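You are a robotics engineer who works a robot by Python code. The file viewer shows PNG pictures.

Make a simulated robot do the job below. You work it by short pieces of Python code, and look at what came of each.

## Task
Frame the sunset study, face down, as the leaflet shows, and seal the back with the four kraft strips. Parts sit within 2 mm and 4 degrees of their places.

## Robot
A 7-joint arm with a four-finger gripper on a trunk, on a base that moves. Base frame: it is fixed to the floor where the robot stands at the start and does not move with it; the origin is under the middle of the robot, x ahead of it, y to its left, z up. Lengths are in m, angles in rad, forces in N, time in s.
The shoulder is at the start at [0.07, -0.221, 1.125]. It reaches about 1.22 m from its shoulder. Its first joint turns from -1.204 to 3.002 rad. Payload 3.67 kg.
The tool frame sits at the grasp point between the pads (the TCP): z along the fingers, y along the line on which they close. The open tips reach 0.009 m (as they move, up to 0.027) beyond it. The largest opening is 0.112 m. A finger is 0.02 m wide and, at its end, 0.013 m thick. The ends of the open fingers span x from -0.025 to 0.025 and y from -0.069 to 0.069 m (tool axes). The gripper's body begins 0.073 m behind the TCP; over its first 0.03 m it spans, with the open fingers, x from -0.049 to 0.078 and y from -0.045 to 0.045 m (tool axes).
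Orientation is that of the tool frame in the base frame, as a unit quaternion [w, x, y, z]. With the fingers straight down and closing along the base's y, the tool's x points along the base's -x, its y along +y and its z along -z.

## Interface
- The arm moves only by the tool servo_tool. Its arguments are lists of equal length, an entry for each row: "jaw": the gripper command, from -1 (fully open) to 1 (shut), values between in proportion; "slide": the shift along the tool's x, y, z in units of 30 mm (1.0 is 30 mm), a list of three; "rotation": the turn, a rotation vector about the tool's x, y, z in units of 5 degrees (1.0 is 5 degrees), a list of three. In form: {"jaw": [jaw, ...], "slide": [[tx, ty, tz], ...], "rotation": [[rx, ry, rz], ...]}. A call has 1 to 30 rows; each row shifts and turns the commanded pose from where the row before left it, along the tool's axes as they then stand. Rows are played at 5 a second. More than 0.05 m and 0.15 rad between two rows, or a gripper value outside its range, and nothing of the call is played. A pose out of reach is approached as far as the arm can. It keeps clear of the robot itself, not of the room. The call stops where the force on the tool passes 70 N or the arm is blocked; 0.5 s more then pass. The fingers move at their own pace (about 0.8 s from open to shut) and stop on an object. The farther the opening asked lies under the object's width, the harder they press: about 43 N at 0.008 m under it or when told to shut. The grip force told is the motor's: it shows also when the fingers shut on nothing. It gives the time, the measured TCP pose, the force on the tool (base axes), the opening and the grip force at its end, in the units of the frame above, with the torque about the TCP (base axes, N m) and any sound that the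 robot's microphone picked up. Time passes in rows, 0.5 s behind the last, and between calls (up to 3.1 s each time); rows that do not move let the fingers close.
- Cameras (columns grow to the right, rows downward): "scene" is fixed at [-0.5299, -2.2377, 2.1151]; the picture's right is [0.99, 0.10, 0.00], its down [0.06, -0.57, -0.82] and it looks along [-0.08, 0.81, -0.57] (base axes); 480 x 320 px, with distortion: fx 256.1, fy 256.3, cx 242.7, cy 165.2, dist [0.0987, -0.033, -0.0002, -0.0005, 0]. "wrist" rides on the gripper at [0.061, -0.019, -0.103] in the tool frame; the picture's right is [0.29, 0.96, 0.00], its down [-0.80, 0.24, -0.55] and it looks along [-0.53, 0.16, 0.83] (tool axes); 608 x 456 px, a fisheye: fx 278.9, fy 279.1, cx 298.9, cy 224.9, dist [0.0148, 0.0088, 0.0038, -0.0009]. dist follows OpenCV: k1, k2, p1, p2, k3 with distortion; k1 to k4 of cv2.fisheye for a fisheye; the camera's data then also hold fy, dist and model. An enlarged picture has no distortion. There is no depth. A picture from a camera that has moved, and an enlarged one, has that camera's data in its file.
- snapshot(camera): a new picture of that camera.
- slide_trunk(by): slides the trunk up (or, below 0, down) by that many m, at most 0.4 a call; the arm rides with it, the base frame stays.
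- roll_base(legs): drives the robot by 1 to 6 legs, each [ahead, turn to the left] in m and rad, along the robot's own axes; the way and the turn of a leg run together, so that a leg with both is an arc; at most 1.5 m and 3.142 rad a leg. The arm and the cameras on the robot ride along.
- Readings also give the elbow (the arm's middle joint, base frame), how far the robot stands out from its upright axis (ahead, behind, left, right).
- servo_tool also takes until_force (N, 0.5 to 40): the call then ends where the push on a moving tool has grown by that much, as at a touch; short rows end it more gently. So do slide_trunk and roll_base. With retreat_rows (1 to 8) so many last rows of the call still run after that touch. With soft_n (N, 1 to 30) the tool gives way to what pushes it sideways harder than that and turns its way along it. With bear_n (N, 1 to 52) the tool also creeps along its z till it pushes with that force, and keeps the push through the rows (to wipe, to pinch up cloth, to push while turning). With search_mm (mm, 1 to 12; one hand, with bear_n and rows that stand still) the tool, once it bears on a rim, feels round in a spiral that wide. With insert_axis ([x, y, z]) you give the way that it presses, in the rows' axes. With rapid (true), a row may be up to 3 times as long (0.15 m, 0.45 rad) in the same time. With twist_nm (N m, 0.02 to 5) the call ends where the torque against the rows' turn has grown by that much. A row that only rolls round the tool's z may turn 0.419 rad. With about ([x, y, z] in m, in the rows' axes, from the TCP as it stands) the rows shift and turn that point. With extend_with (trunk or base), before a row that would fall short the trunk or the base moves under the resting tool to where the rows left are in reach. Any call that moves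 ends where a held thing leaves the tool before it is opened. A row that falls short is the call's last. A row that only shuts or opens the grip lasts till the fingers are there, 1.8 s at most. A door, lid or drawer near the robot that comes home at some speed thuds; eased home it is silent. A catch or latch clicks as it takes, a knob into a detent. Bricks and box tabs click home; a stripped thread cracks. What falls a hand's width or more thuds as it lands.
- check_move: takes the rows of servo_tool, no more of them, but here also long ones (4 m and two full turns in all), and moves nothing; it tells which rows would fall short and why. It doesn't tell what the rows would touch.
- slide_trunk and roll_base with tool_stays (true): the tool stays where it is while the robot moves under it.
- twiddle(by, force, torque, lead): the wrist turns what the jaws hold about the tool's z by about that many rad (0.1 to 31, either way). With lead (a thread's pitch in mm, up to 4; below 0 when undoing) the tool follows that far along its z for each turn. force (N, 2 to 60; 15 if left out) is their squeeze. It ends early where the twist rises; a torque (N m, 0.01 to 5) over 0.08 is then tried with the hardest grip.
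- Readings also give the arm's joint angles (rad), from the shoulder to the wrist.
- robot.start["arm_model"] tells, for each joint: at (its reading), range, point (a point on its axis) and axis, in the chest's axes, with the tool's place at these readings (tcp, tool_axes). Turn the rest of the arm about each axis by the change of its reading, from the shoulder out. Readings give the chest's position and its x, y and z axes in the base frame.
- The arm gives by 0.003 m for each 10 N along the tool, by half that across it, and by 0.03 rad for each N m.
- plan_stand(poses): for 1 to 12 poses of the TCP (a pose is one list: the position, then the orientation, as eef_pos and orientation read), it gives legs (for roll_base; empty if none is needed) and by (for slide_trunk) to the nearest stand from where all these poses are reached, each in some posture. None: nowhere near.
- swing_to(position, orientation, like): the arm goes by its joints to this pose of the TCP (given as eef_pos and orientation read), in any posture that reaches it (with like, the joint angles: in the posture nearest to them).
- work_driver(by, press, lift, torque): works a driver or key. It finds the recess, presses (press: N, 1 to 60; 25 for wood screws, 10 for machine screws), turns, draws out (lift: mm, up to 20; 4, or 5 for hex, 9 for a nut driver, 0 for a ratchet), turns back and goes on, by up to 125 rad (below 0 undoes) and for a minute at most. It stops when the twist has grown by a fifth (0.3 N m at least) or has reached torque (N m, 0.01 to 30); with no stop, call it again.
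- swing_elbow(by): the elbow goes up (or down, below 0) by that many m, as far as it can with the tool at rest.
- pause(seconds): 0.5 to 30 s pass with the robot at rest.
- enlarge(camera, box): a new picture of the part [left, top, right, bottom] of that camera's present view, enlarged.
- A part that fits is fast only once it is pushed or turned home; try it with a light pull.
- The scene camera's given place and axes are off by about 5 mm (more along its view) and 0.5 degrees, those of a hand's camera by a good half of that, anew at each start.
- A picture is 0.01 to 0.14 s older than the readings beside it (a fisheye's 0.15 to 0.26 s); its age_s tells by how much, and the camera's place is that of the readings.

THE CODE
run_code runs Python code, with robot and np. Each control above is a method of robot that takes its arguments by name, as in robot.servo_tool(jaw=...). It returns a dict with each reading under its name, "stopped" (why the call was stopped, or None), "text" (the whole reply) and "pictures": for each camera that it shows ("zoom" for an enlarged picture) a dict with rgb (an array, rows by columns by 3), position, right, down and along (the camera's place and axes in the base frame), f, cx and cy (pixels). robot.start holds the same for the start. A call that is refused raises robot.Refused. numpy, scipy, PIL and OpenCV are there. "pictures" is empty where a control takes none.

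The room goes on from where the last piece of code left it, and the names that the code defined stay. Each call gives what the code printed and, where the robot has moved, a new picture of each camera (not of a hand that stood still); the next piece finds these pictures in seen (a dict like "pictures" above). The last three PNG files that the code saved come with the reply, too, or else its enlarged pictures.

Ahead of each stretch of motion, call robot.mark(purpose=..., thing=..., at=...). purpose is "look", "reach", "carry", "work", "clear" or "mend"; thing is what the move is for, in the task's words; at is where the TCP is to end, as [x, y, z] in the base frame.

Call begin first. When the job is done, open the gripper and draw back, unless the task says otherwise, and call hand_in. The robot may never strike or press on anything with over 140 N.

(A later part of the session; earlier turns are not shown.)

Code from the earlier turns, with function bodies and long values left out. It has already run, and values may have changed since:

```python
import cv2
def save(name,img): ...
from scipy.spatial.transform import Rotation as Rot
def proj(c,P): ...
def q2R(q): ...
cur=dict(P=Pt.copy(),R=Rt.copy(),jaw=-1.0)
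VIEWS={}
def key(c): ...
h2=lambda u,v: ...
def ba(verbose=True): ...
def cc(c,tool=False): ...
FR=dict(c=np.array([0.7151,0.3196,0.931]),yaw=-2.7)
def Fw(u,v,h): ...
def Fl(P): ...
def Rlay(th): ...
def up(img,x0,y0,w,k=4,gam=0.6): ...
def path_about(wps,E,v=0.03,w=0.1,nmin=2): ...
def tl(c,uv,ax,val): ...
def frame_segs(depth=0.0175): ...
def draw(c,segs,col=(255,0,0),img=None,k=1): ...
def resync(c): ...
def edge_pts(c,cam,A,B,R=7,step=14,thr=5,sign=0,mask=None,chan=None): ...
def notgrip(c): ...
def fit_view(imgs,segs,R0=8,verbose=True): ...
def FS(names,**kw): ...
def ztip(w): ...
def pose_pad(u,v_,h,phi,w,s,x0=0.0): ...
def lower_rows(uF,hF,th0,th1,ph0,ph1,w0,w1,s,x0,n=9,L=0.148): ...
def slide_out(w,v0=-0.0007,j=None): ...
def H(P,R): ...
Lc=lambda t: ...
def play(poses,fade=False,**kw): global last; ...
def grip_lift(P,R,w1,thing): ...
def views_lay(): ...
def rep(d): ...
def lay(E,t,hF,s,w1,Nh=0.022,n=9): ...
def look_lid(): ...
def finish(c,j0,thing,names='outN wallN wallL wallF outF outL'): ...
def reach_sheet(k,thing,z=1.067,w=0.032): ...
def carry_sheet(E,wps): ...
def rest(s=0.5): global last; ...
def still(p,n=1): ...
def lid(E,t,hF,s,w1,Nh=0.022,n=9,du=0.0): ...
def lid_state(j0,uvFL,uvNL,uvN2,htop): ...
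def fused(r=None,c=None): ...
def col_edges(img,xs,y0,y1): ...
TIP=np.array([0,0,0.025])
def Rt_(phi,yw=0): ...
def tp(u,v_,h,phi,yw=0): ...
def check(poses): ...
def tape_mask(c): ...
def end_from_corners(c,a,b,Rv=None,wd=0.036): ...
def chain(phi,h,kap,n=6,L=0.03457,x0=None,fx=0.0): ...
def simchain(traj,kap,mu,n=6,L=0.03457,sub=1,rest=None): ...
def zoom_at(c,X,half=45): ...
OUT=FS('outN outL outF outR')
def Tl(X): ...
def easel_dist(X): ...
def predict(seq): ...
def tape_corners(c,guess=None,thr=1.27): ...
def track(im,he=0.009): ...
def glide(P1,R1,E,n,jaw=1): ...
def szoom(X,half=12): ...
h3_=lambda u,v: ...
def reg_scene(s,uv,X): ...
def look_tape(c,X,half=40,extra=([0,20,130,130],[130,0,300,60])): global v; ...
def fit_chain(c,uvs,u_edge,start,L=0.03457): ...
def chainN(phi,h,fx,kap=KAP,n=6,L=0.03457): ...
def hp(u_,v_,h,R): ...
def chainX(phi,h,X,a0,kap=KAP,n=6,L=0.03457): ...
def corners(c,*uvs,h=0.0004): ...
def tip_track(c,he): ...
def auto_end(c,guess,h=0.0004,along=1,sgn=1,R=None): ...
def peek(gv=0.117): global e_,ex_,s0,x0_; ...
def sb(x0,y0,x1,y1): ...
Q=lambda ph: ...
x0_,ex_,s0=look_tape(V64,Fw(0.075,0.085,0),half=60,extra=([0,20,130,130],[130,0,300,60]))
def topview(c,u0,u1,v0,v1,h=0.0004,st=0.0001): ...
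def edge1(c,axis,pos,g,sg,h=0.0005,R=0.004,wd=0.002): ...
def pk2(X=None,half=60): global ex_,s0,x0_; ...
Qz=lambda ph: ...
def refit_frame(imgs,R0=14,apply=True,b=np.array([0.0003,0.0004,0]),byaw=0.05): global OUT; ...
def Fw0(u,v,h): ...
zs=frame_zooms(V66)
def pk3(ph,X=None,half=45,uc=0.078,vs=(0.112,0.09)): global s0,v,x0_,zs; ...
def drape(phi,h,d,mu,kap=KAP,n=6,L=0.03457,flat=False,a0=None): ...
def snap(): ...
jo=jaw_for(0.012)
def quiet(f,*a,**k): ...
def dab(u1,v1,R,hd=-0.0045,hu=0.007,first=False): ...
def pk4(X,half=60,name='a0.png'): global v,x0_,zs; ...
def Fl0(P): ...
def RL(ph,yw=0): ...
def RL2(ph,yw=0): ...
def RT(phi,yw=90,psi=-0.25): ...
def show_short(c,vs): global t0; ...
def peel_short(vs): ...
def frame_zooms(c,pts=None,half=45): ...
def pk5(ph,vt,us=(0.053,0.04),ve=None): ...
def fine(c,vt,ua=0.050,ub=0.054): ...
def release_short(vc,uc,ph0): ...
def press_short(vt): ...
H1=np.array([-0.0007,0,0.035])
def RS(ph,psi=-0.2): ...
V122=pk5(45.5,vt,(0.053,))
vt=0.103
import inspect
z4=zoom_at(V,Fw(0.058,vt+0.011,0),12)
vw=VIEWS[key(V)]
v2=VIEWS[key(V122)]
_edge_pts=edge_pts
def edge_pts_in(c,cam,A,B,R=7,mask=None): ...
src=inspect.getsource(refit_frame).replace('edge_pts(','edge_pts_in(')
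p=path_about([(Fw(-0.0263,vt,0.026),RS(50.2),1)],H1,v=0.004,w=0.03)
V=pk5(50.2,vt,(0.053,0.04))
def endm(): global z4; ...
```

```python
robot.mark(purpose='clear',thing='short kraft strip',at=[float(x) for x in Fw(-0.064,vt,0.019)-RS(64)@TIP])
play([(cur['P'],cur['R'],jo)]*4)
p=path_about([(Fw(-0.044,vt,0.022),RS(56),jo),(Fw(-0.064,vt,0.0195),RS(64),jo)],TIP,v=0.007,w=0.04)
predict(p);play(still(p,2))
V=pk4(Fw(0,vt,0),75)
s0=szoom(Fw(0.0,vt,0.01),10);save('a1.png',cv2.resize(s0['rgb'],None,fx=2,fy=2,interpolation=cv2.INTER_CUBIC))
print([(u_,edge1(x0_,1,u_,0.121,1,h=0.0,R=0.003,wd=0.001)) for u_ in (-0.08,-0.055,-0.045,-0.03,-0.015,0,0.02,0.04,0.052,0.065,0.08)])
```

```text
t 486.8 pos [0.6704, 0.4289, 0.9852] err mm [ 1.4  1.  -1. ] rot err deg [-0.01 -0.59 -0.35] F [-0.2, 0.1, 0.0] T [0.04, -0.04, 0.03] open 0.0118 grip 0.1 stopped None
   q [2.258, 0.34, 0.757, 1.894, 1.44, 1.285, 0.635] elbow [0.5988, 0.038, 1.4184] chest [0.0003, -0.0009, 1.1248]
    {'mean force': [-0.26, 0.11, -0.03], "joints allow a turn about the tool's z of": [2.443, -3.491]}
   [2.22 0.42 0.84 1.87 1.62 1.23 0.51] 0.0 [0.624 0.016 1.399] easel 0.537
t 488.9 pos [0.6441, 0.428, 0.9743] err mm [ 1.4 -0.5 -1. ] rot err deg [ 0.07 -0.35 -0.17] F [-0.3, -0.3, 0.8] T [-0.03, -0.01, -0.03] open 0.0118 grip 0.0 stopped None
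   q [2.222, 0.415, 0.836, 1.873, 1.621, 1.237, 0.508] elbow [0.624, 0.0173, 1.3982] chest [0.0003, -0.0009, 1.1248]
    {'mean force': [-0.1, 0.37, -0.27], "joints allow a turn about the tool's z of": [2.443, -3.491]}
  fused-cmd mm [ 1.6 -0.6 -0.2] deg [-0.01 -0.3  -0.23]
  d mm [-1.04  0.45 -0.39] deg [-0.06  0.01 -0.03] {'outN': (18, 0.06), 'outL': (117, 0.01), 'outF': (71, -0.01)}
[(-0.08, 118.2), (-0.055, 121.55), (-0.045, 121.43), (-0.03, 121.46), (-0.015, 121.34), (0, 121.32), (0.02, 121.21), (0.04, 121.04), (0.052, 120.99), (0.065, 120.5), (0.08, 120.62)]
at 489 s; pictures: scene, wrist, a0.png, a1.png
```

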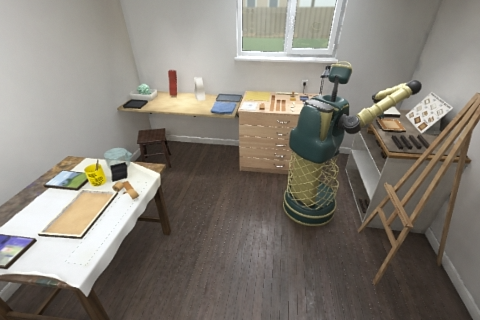

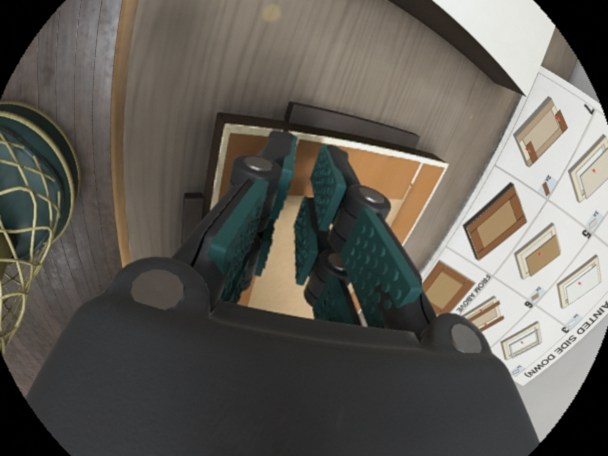

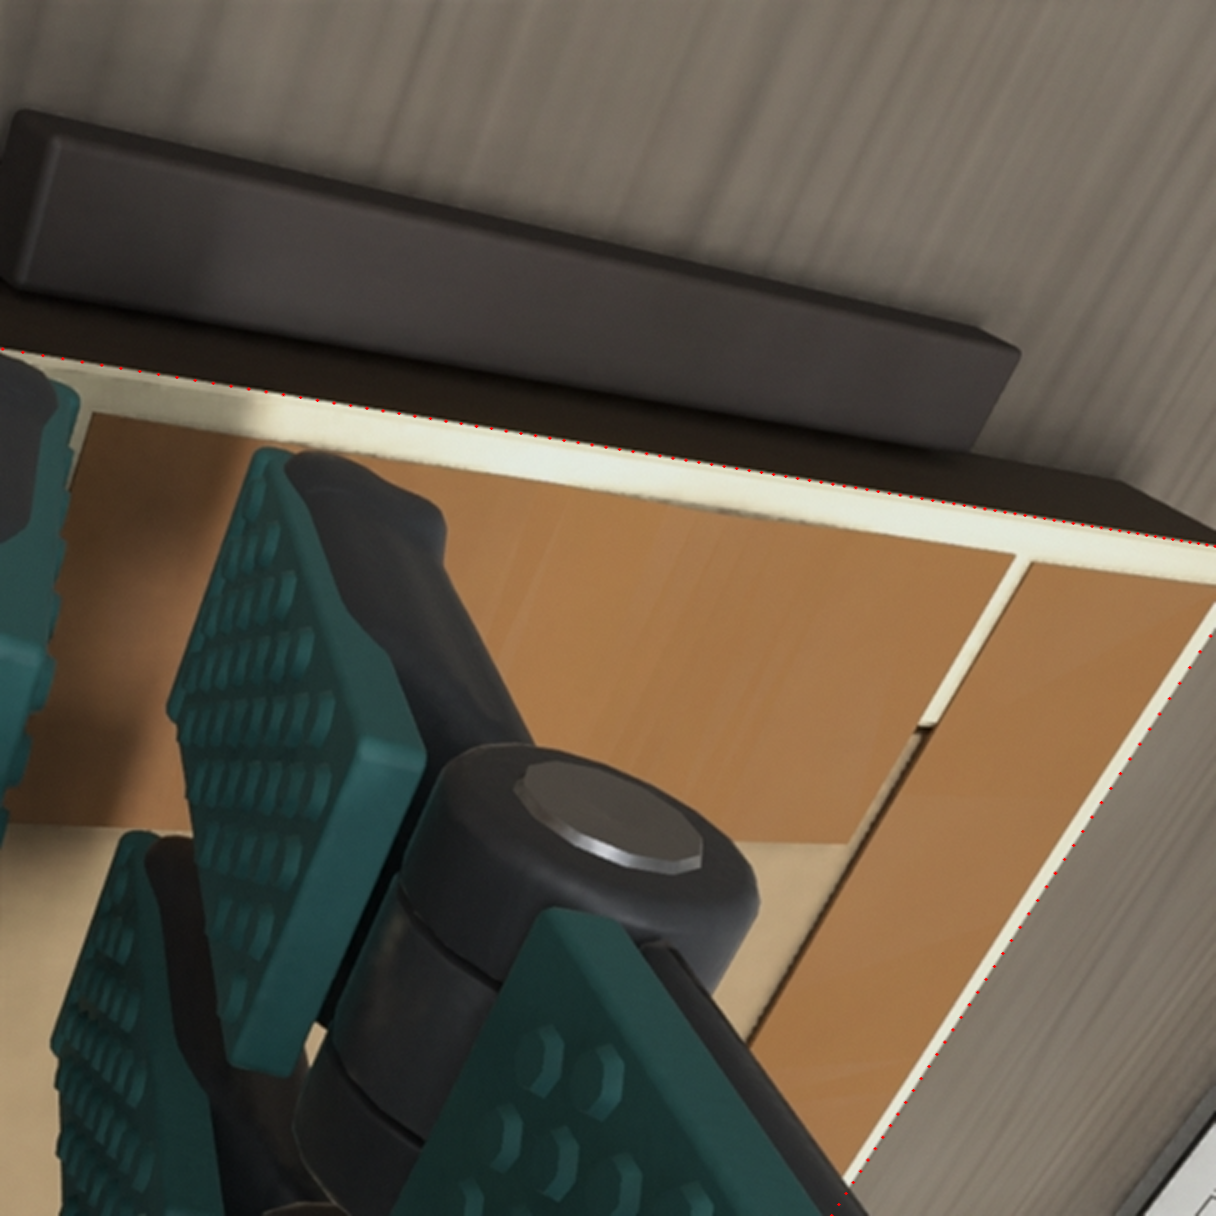

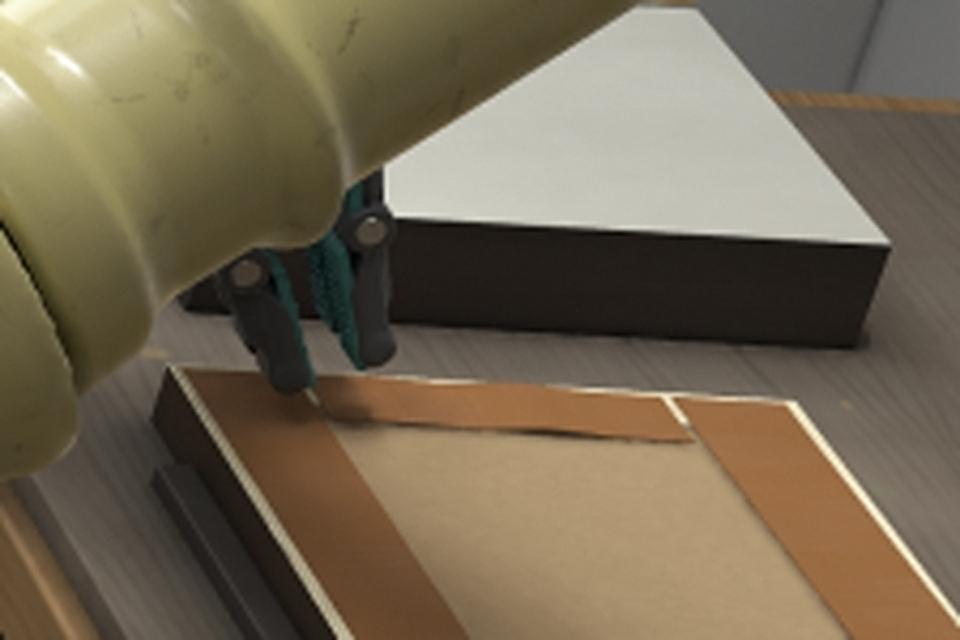

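```python
print('far end',[edge1(x0_,0,vv,0.056,1,h=0.0005,R=0.003,wd=0.001) for vv in (0.09,0.097,0.11,0.117)])
print('near end',[edge1(x0_,0,vv,-0.057,-1,h=0.0,R=0.003,wd=0.001) for vv in (0.116,0.118,0.119)])
print('inner',[edge1(x0_,1,u_,0.085,-1,h=0.0005,R=0.003,wd=0.001) for u_ in (-0.052,-0.045,0.045,0.052)])
print('frame far',edge1(x0_,0,0.1,0.100,-1,h=0.0,R=0.004,wd=0.001))
V124=V
```

```text
far end [58.78, 58.78, 55.67, 55.73]
near end [-57.83, -57.82, -57.82]
inner [85.46, 85.33, 85.08, 85.06]
frame far 99.36
at 489 s; pictures: none, as the robot has not moved
```

```python
resync(V)
RQ=Rt_(90)
robot.mark(purpose='work',thing='short kraft strip',at=[float(x) for x in Fw(0.0445,vt,0)-RQ@TIP])
p=path_about([(Fw(-0.053,vt,0.018),Rt_(82),1),(Fw(-0.0455,vt,0.007),RQ,1)],TIP,v=0.008,w=0.08)
p+=[(Fw(-0.0455,vt,h)-RQ@TIP,RQ,1) for h in (0.004,0.001,-0.002,-0.005)]
predict(p)
r=play(p)
print(Fl(np.array(r['eef_pos'])+q2R(r['orientation'])@TIP))
if r['wrist_force'][2]<30 and not r['stopped']:
    for u_ in (-0.0238,-0.001,0.0218,0.0445):
        r=dab(u_,vt,RQ,hd=-0.0055)
        if r['stopped']: break
V=pk4(Fw(0,vt,0),85)
s0=szoom(Fw(0.0,vt,0.01),10);save('a1.png',cv2.resize(s0['rgb'],None,fx=2,fy=2,interpolation=cv2.INTER_CUBIC))
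print([(u_,edge1(x0_,1,u_,0.121,1,h=0.0,R=0.003,wd=0.001)) for u_ in (-0.055,-0.045,-0.03,-0.015,0,0.02)])
```

```text
[2.06 0.57 0.97 1.68 1.96 1.23 0.13] 0.0 [ 0.676 -0.032  1.321] easel 0.475
t 491.5 pos [0.6735, 0.4263, 0.9596] err mm [ 1.4 -0.6  6.3] rot err deg [ 0.08 -0.08  0.01] F [3.2, -3.1, 15.8] T [-0.06, -0.06, -0.01] open 0.0 grip 35.4 stopped None
   q [2.073, 0.567, 0.963, 1.676, 1.977, 1.236, 0.124] elbow [0.6744, -0.0315, 1.3256] chest [0.0003, -0.0007, 1.1238]
    {"joints allow a turn about the tool's z of": [3.316, -3.142]}
[-0.0441  0.1025  0.0013]
dab -0.0238 0.103 t 493.1 tip [-0.0212  0.1033  0.0008] F [2.3, -0.2, 15.5] T [-0.04, -0.07, -0.04] None {}
dab -0.001 0.103 t 494.7 tip [0.0002 0.1033 0.0012] F [-0.2, -1.1, 14.6] T [-0.1, -0.08, -0.01] None {}
dab 0.0218 0.103 t 496.3 tip [0.0235 0.1026 0.0016] F [2.6, -0.5, 14.6] T [-0.03, 0.01, 0.01] None {}
dab 0.0445 0.103 t 498.0 tip [0.0456 0.1016 0.0007] F [3.1, -2.6, 17.3] T [-0.1, -0.07, 0.03] None {}
  fused-cmd mm [ 1.6 -1.2  6.4] deg [ 0.11 -0.05 -0.04]
  d mm [-0.4   0.4  -0.48] deg [-0.11  0.02  0.12] {'outN': (51, 0.07), 'outL': (142, 0.01), 'outF': (20, 0.01)}
[(-0.055, 121.54), (-0.045, 121.5), (-0.03, 121.41), (-0.015, 121.33), (0, 121.33), (0.02, 121.18)]
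at 498 s; pictures: scene, wrist, a0.png, a1.png
```

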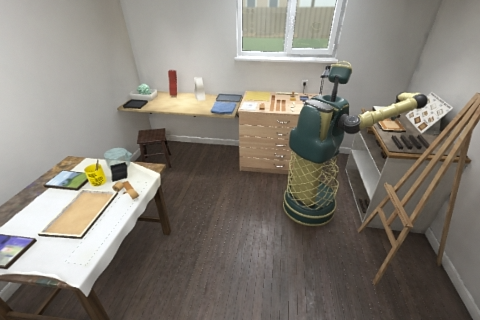

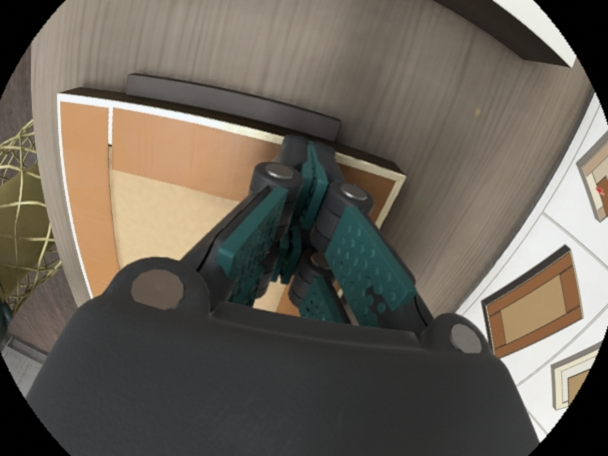

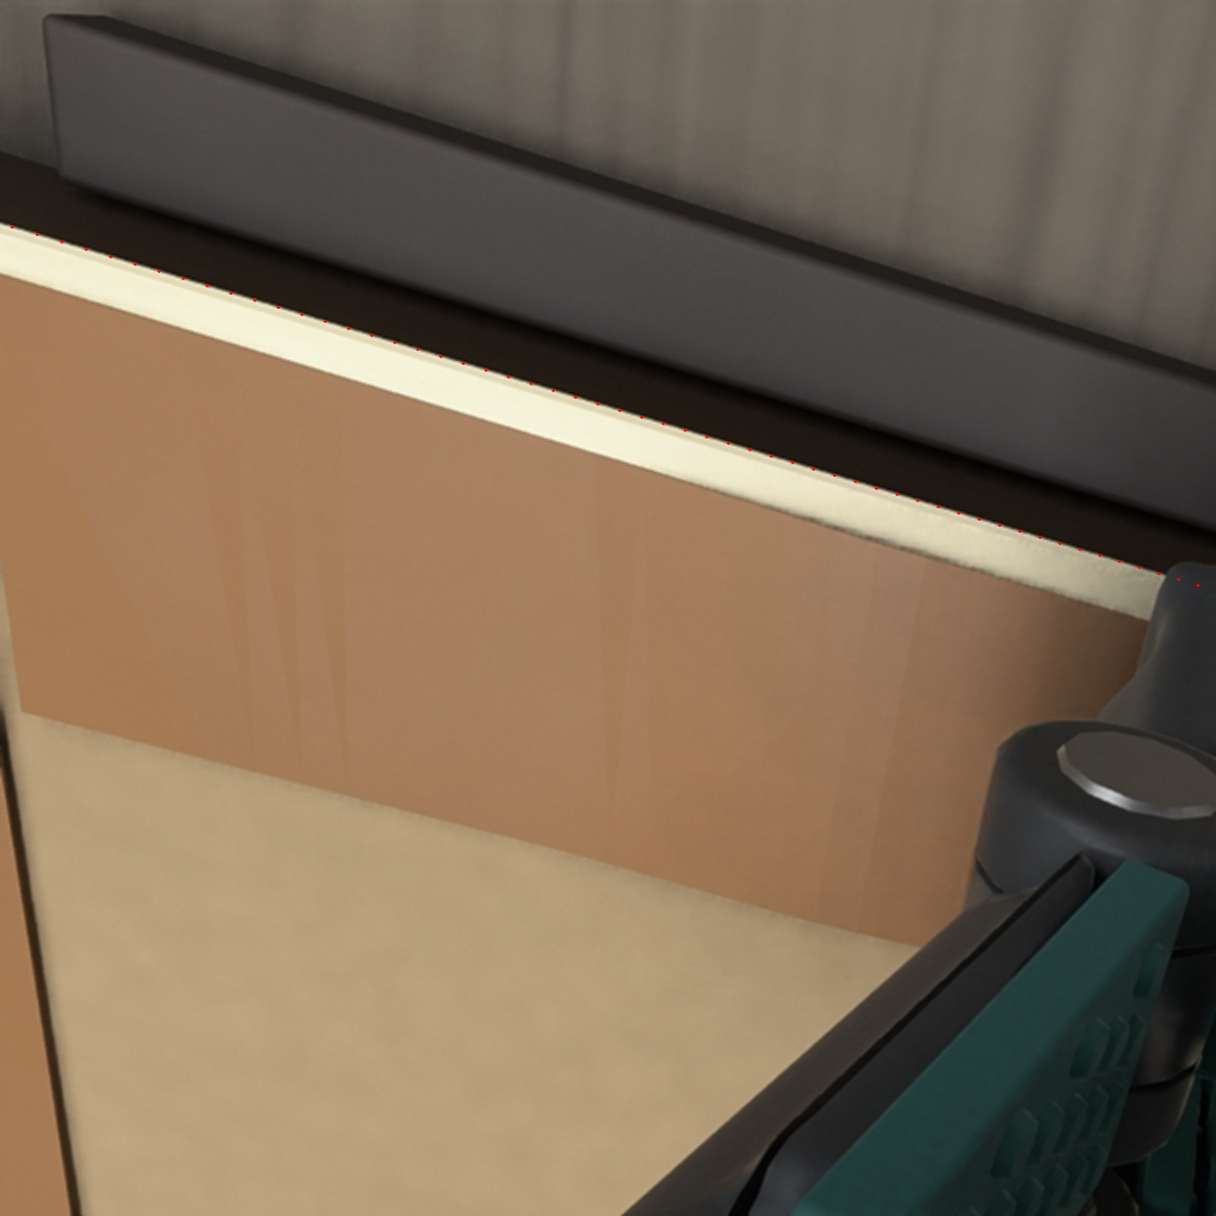

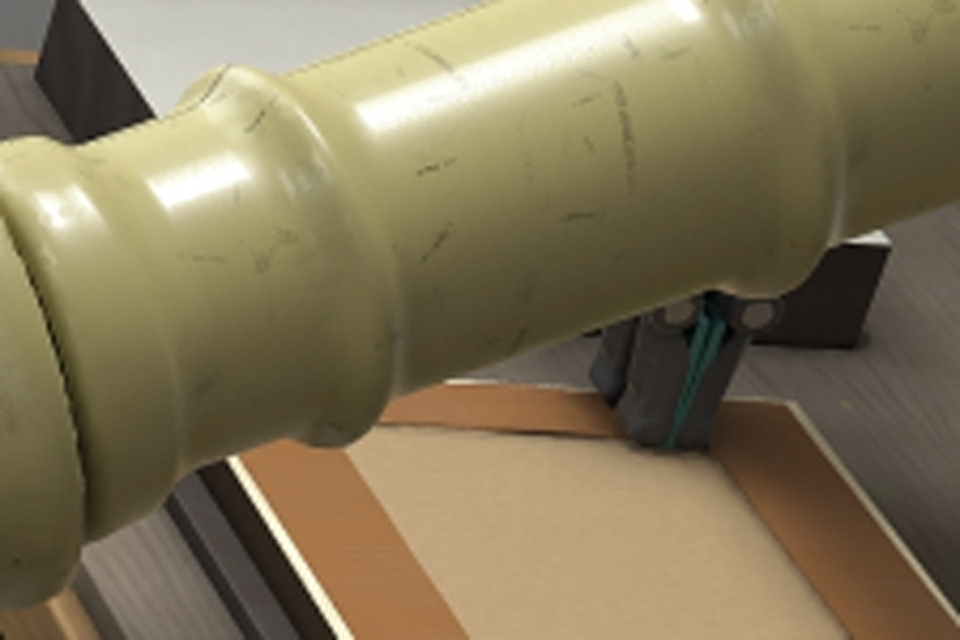

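```python
Xe=Fw(-0.04,-0.11,0.17)
robot.mark(purpose='clear',thing='sealed frame',at=[float(x) for x in Xe-RQ@TIP])
p=[(Fw(0.0445,vt,h)-RQ@TIP,RQ,1) for h in (0.002,0.012,0.028)]
P0=Fw(0.0445,vt,0.028);P1=Fw(0.0445,vt,0.15)
n=14
for i in range(1,n+1):
    s=i/n; s=np.sin(s*np.pi/2)*0.6+0.4*s
    X=(1-s)**2*P0+2*s*(1-s)*P1+s*s*Xe
    p.append((X-RQ@TIP,RQ,max(-1,1-2*i/8)))
predict(p)
r=play(still(p,2))
V=pk4(Fw(0,0,0),130)
s0=szoom(Fw(0.0,0,0.0),16);save('a1.png',cv2.resize(s0['rgb'],None,fx=2,fy=2,interpolation=cv2.INTER_CUBIC))
```

```text
[2.42 0.96 0.96 1.97 2.04 1.52 0.07] 0.0 [ 0.643 -0.267  1.356] easel 0.251
t 503.0 pos [0.6661, 0.2145, 1.1282] err mm [-0.7  0.6 -0.1] rot err deg [0.41 0.07 0.01] F [-0.5, -1.2, -0.5] T [0.0, -0.02, -0.02] open 0.112 grip 0.1 stopped None
   q [2.423, 0.96, 0.972, 1.972, 2.042, 1.524, 0.075] elbow [0.6421, -0.2661, 1.3538] chest [-0.0002, -0.0001, 1.1236]
    {'mean force': [0.01, 0.08, -0.03], "joints allow a turn about the tool's z of": [3.491, -3.142]}
  fused-cmd mm [-1.2  1.   0.3] deg [ 0.37  0.13 -0.05]
  d mm [-0.05 -0.41 -0.45] deg [-0.13  0.    0.14] {'outN': (86, 0.15), 'outF': (157, 0.0), 'outR': (36, -0.01)}
at 503 s; pictures: scene, wrist, a0.png, a1.png
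```

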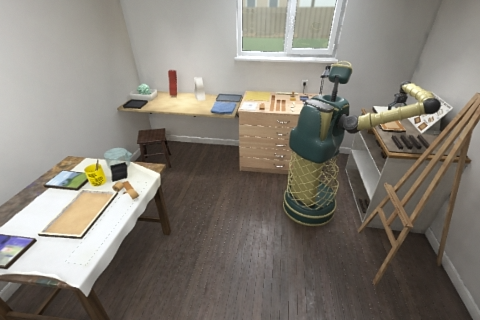

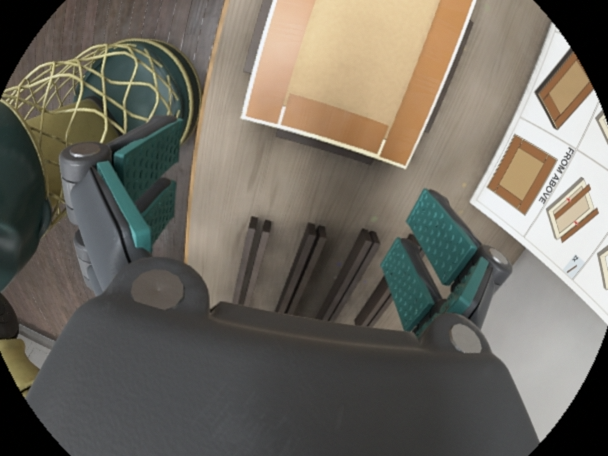

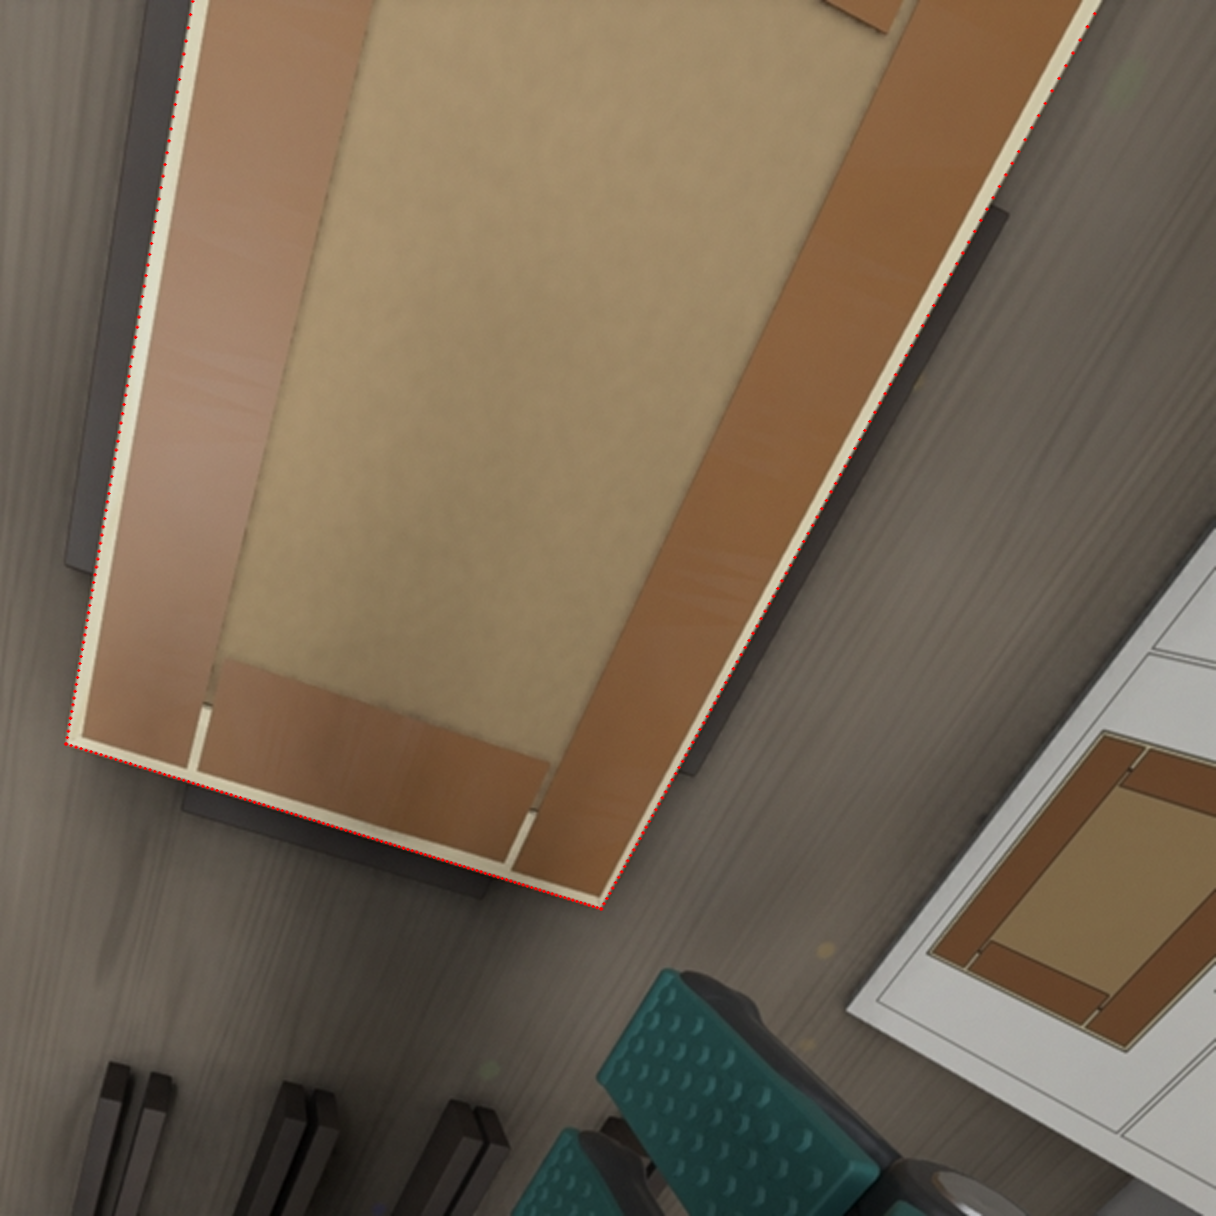

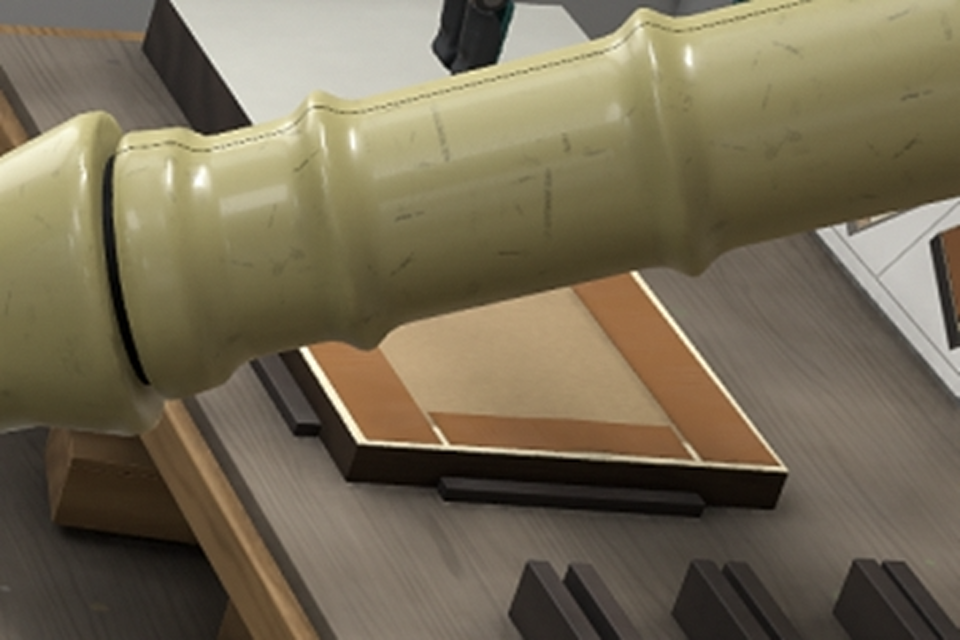

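```python
za=zoom_at(V,Fw(0.05,0.085,0),45)
print('left short: inner',[edge1(za,1,u_,0.085,-1,h=0.0005,R=0.003,wd=0.001) for u_ in (0.048,0.053)],'far end',[edge1(za,0,vv,0.056,1,h=0.0005,R=0.002,wd=0.001) for vv in (0.088,0.09)])
print('right short: outer',[edge1(x0_,1,u_,-0.121,-1) for u_ in (-0.05,0,0.05)],'ends',edge1(x0_,0,-0.112,-0.057,-1,R=0.002),edge1(x0_,0,-0.112,0.057,1,R=0.002))
print('near long outer',[edge1(x0_,0,vv,-0.096,-1,R=0.003) for vv in (-0.11,0,0.06)],'end',edge1(x0_,1,-0.078,-0.121,-1,R=0.003))
print('far long outer',[edge1(x0_,0,vv,0.096,1,R=0.003) for vv in (-0.11,0,0.09)],'end',edge1(x0_,1,0.078,-0.121,-1,R=0.003))
save('a0.png',za['rgb'])
z=robot.enlarge(camera='scene',box=[345,70,480,175])['pictures']['zoom'];save('a1.png',cv2.resize(z['rgb'],None,fx=2,fy=2,interpolation=cv2.INTER_CUBIC))
```

```text
left short: inner [82.2, 83.08] far end [54.2, 54.2]
right short: outer [-120.58, -120.26, -119.73] ends -56.21 57.55
near long outer [-95.46, -96.14, -98.8] end -121.11
far long outer [96.8, 95.93, 95.37] end -121.24
at 503 s; pictures: a0.png, a1.png
```

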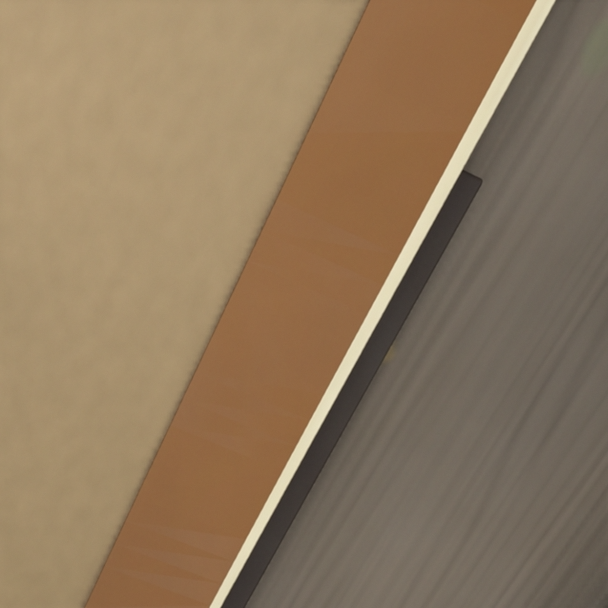

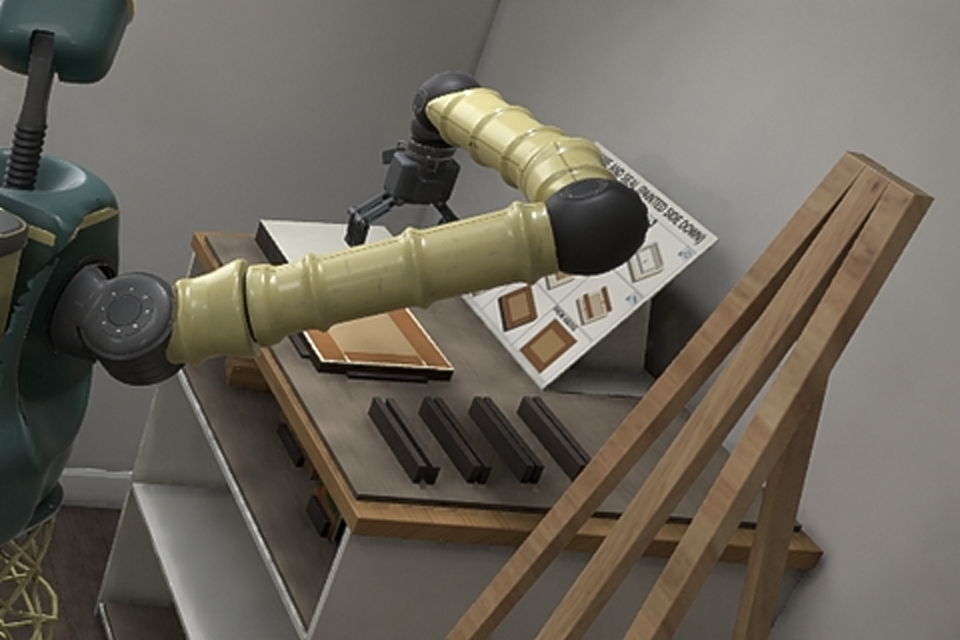

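```python
print(proj(cc(x0_),Fw(0.0559,0.0851,0.0005))*2)
print('inner',[edge1(x0_,1,u_,0.085,-1,h=0.0,R=0.002,wd=0.0007) for u_ in (0.052,0.054)],'far end',[edge1(x0_,0,vv,0.056,1,h=0.0005,R=0.002,wd=0.0007) for vv in (0.087,0.089)])
```

```text
[[887.0071  32.2846]]
inner [84.75, 84.59] far end [55.86, 55.94]
at 503 s; pictures: none, as the robot has not moved
```

Request:
hand_in()

```text
Handed in.
```

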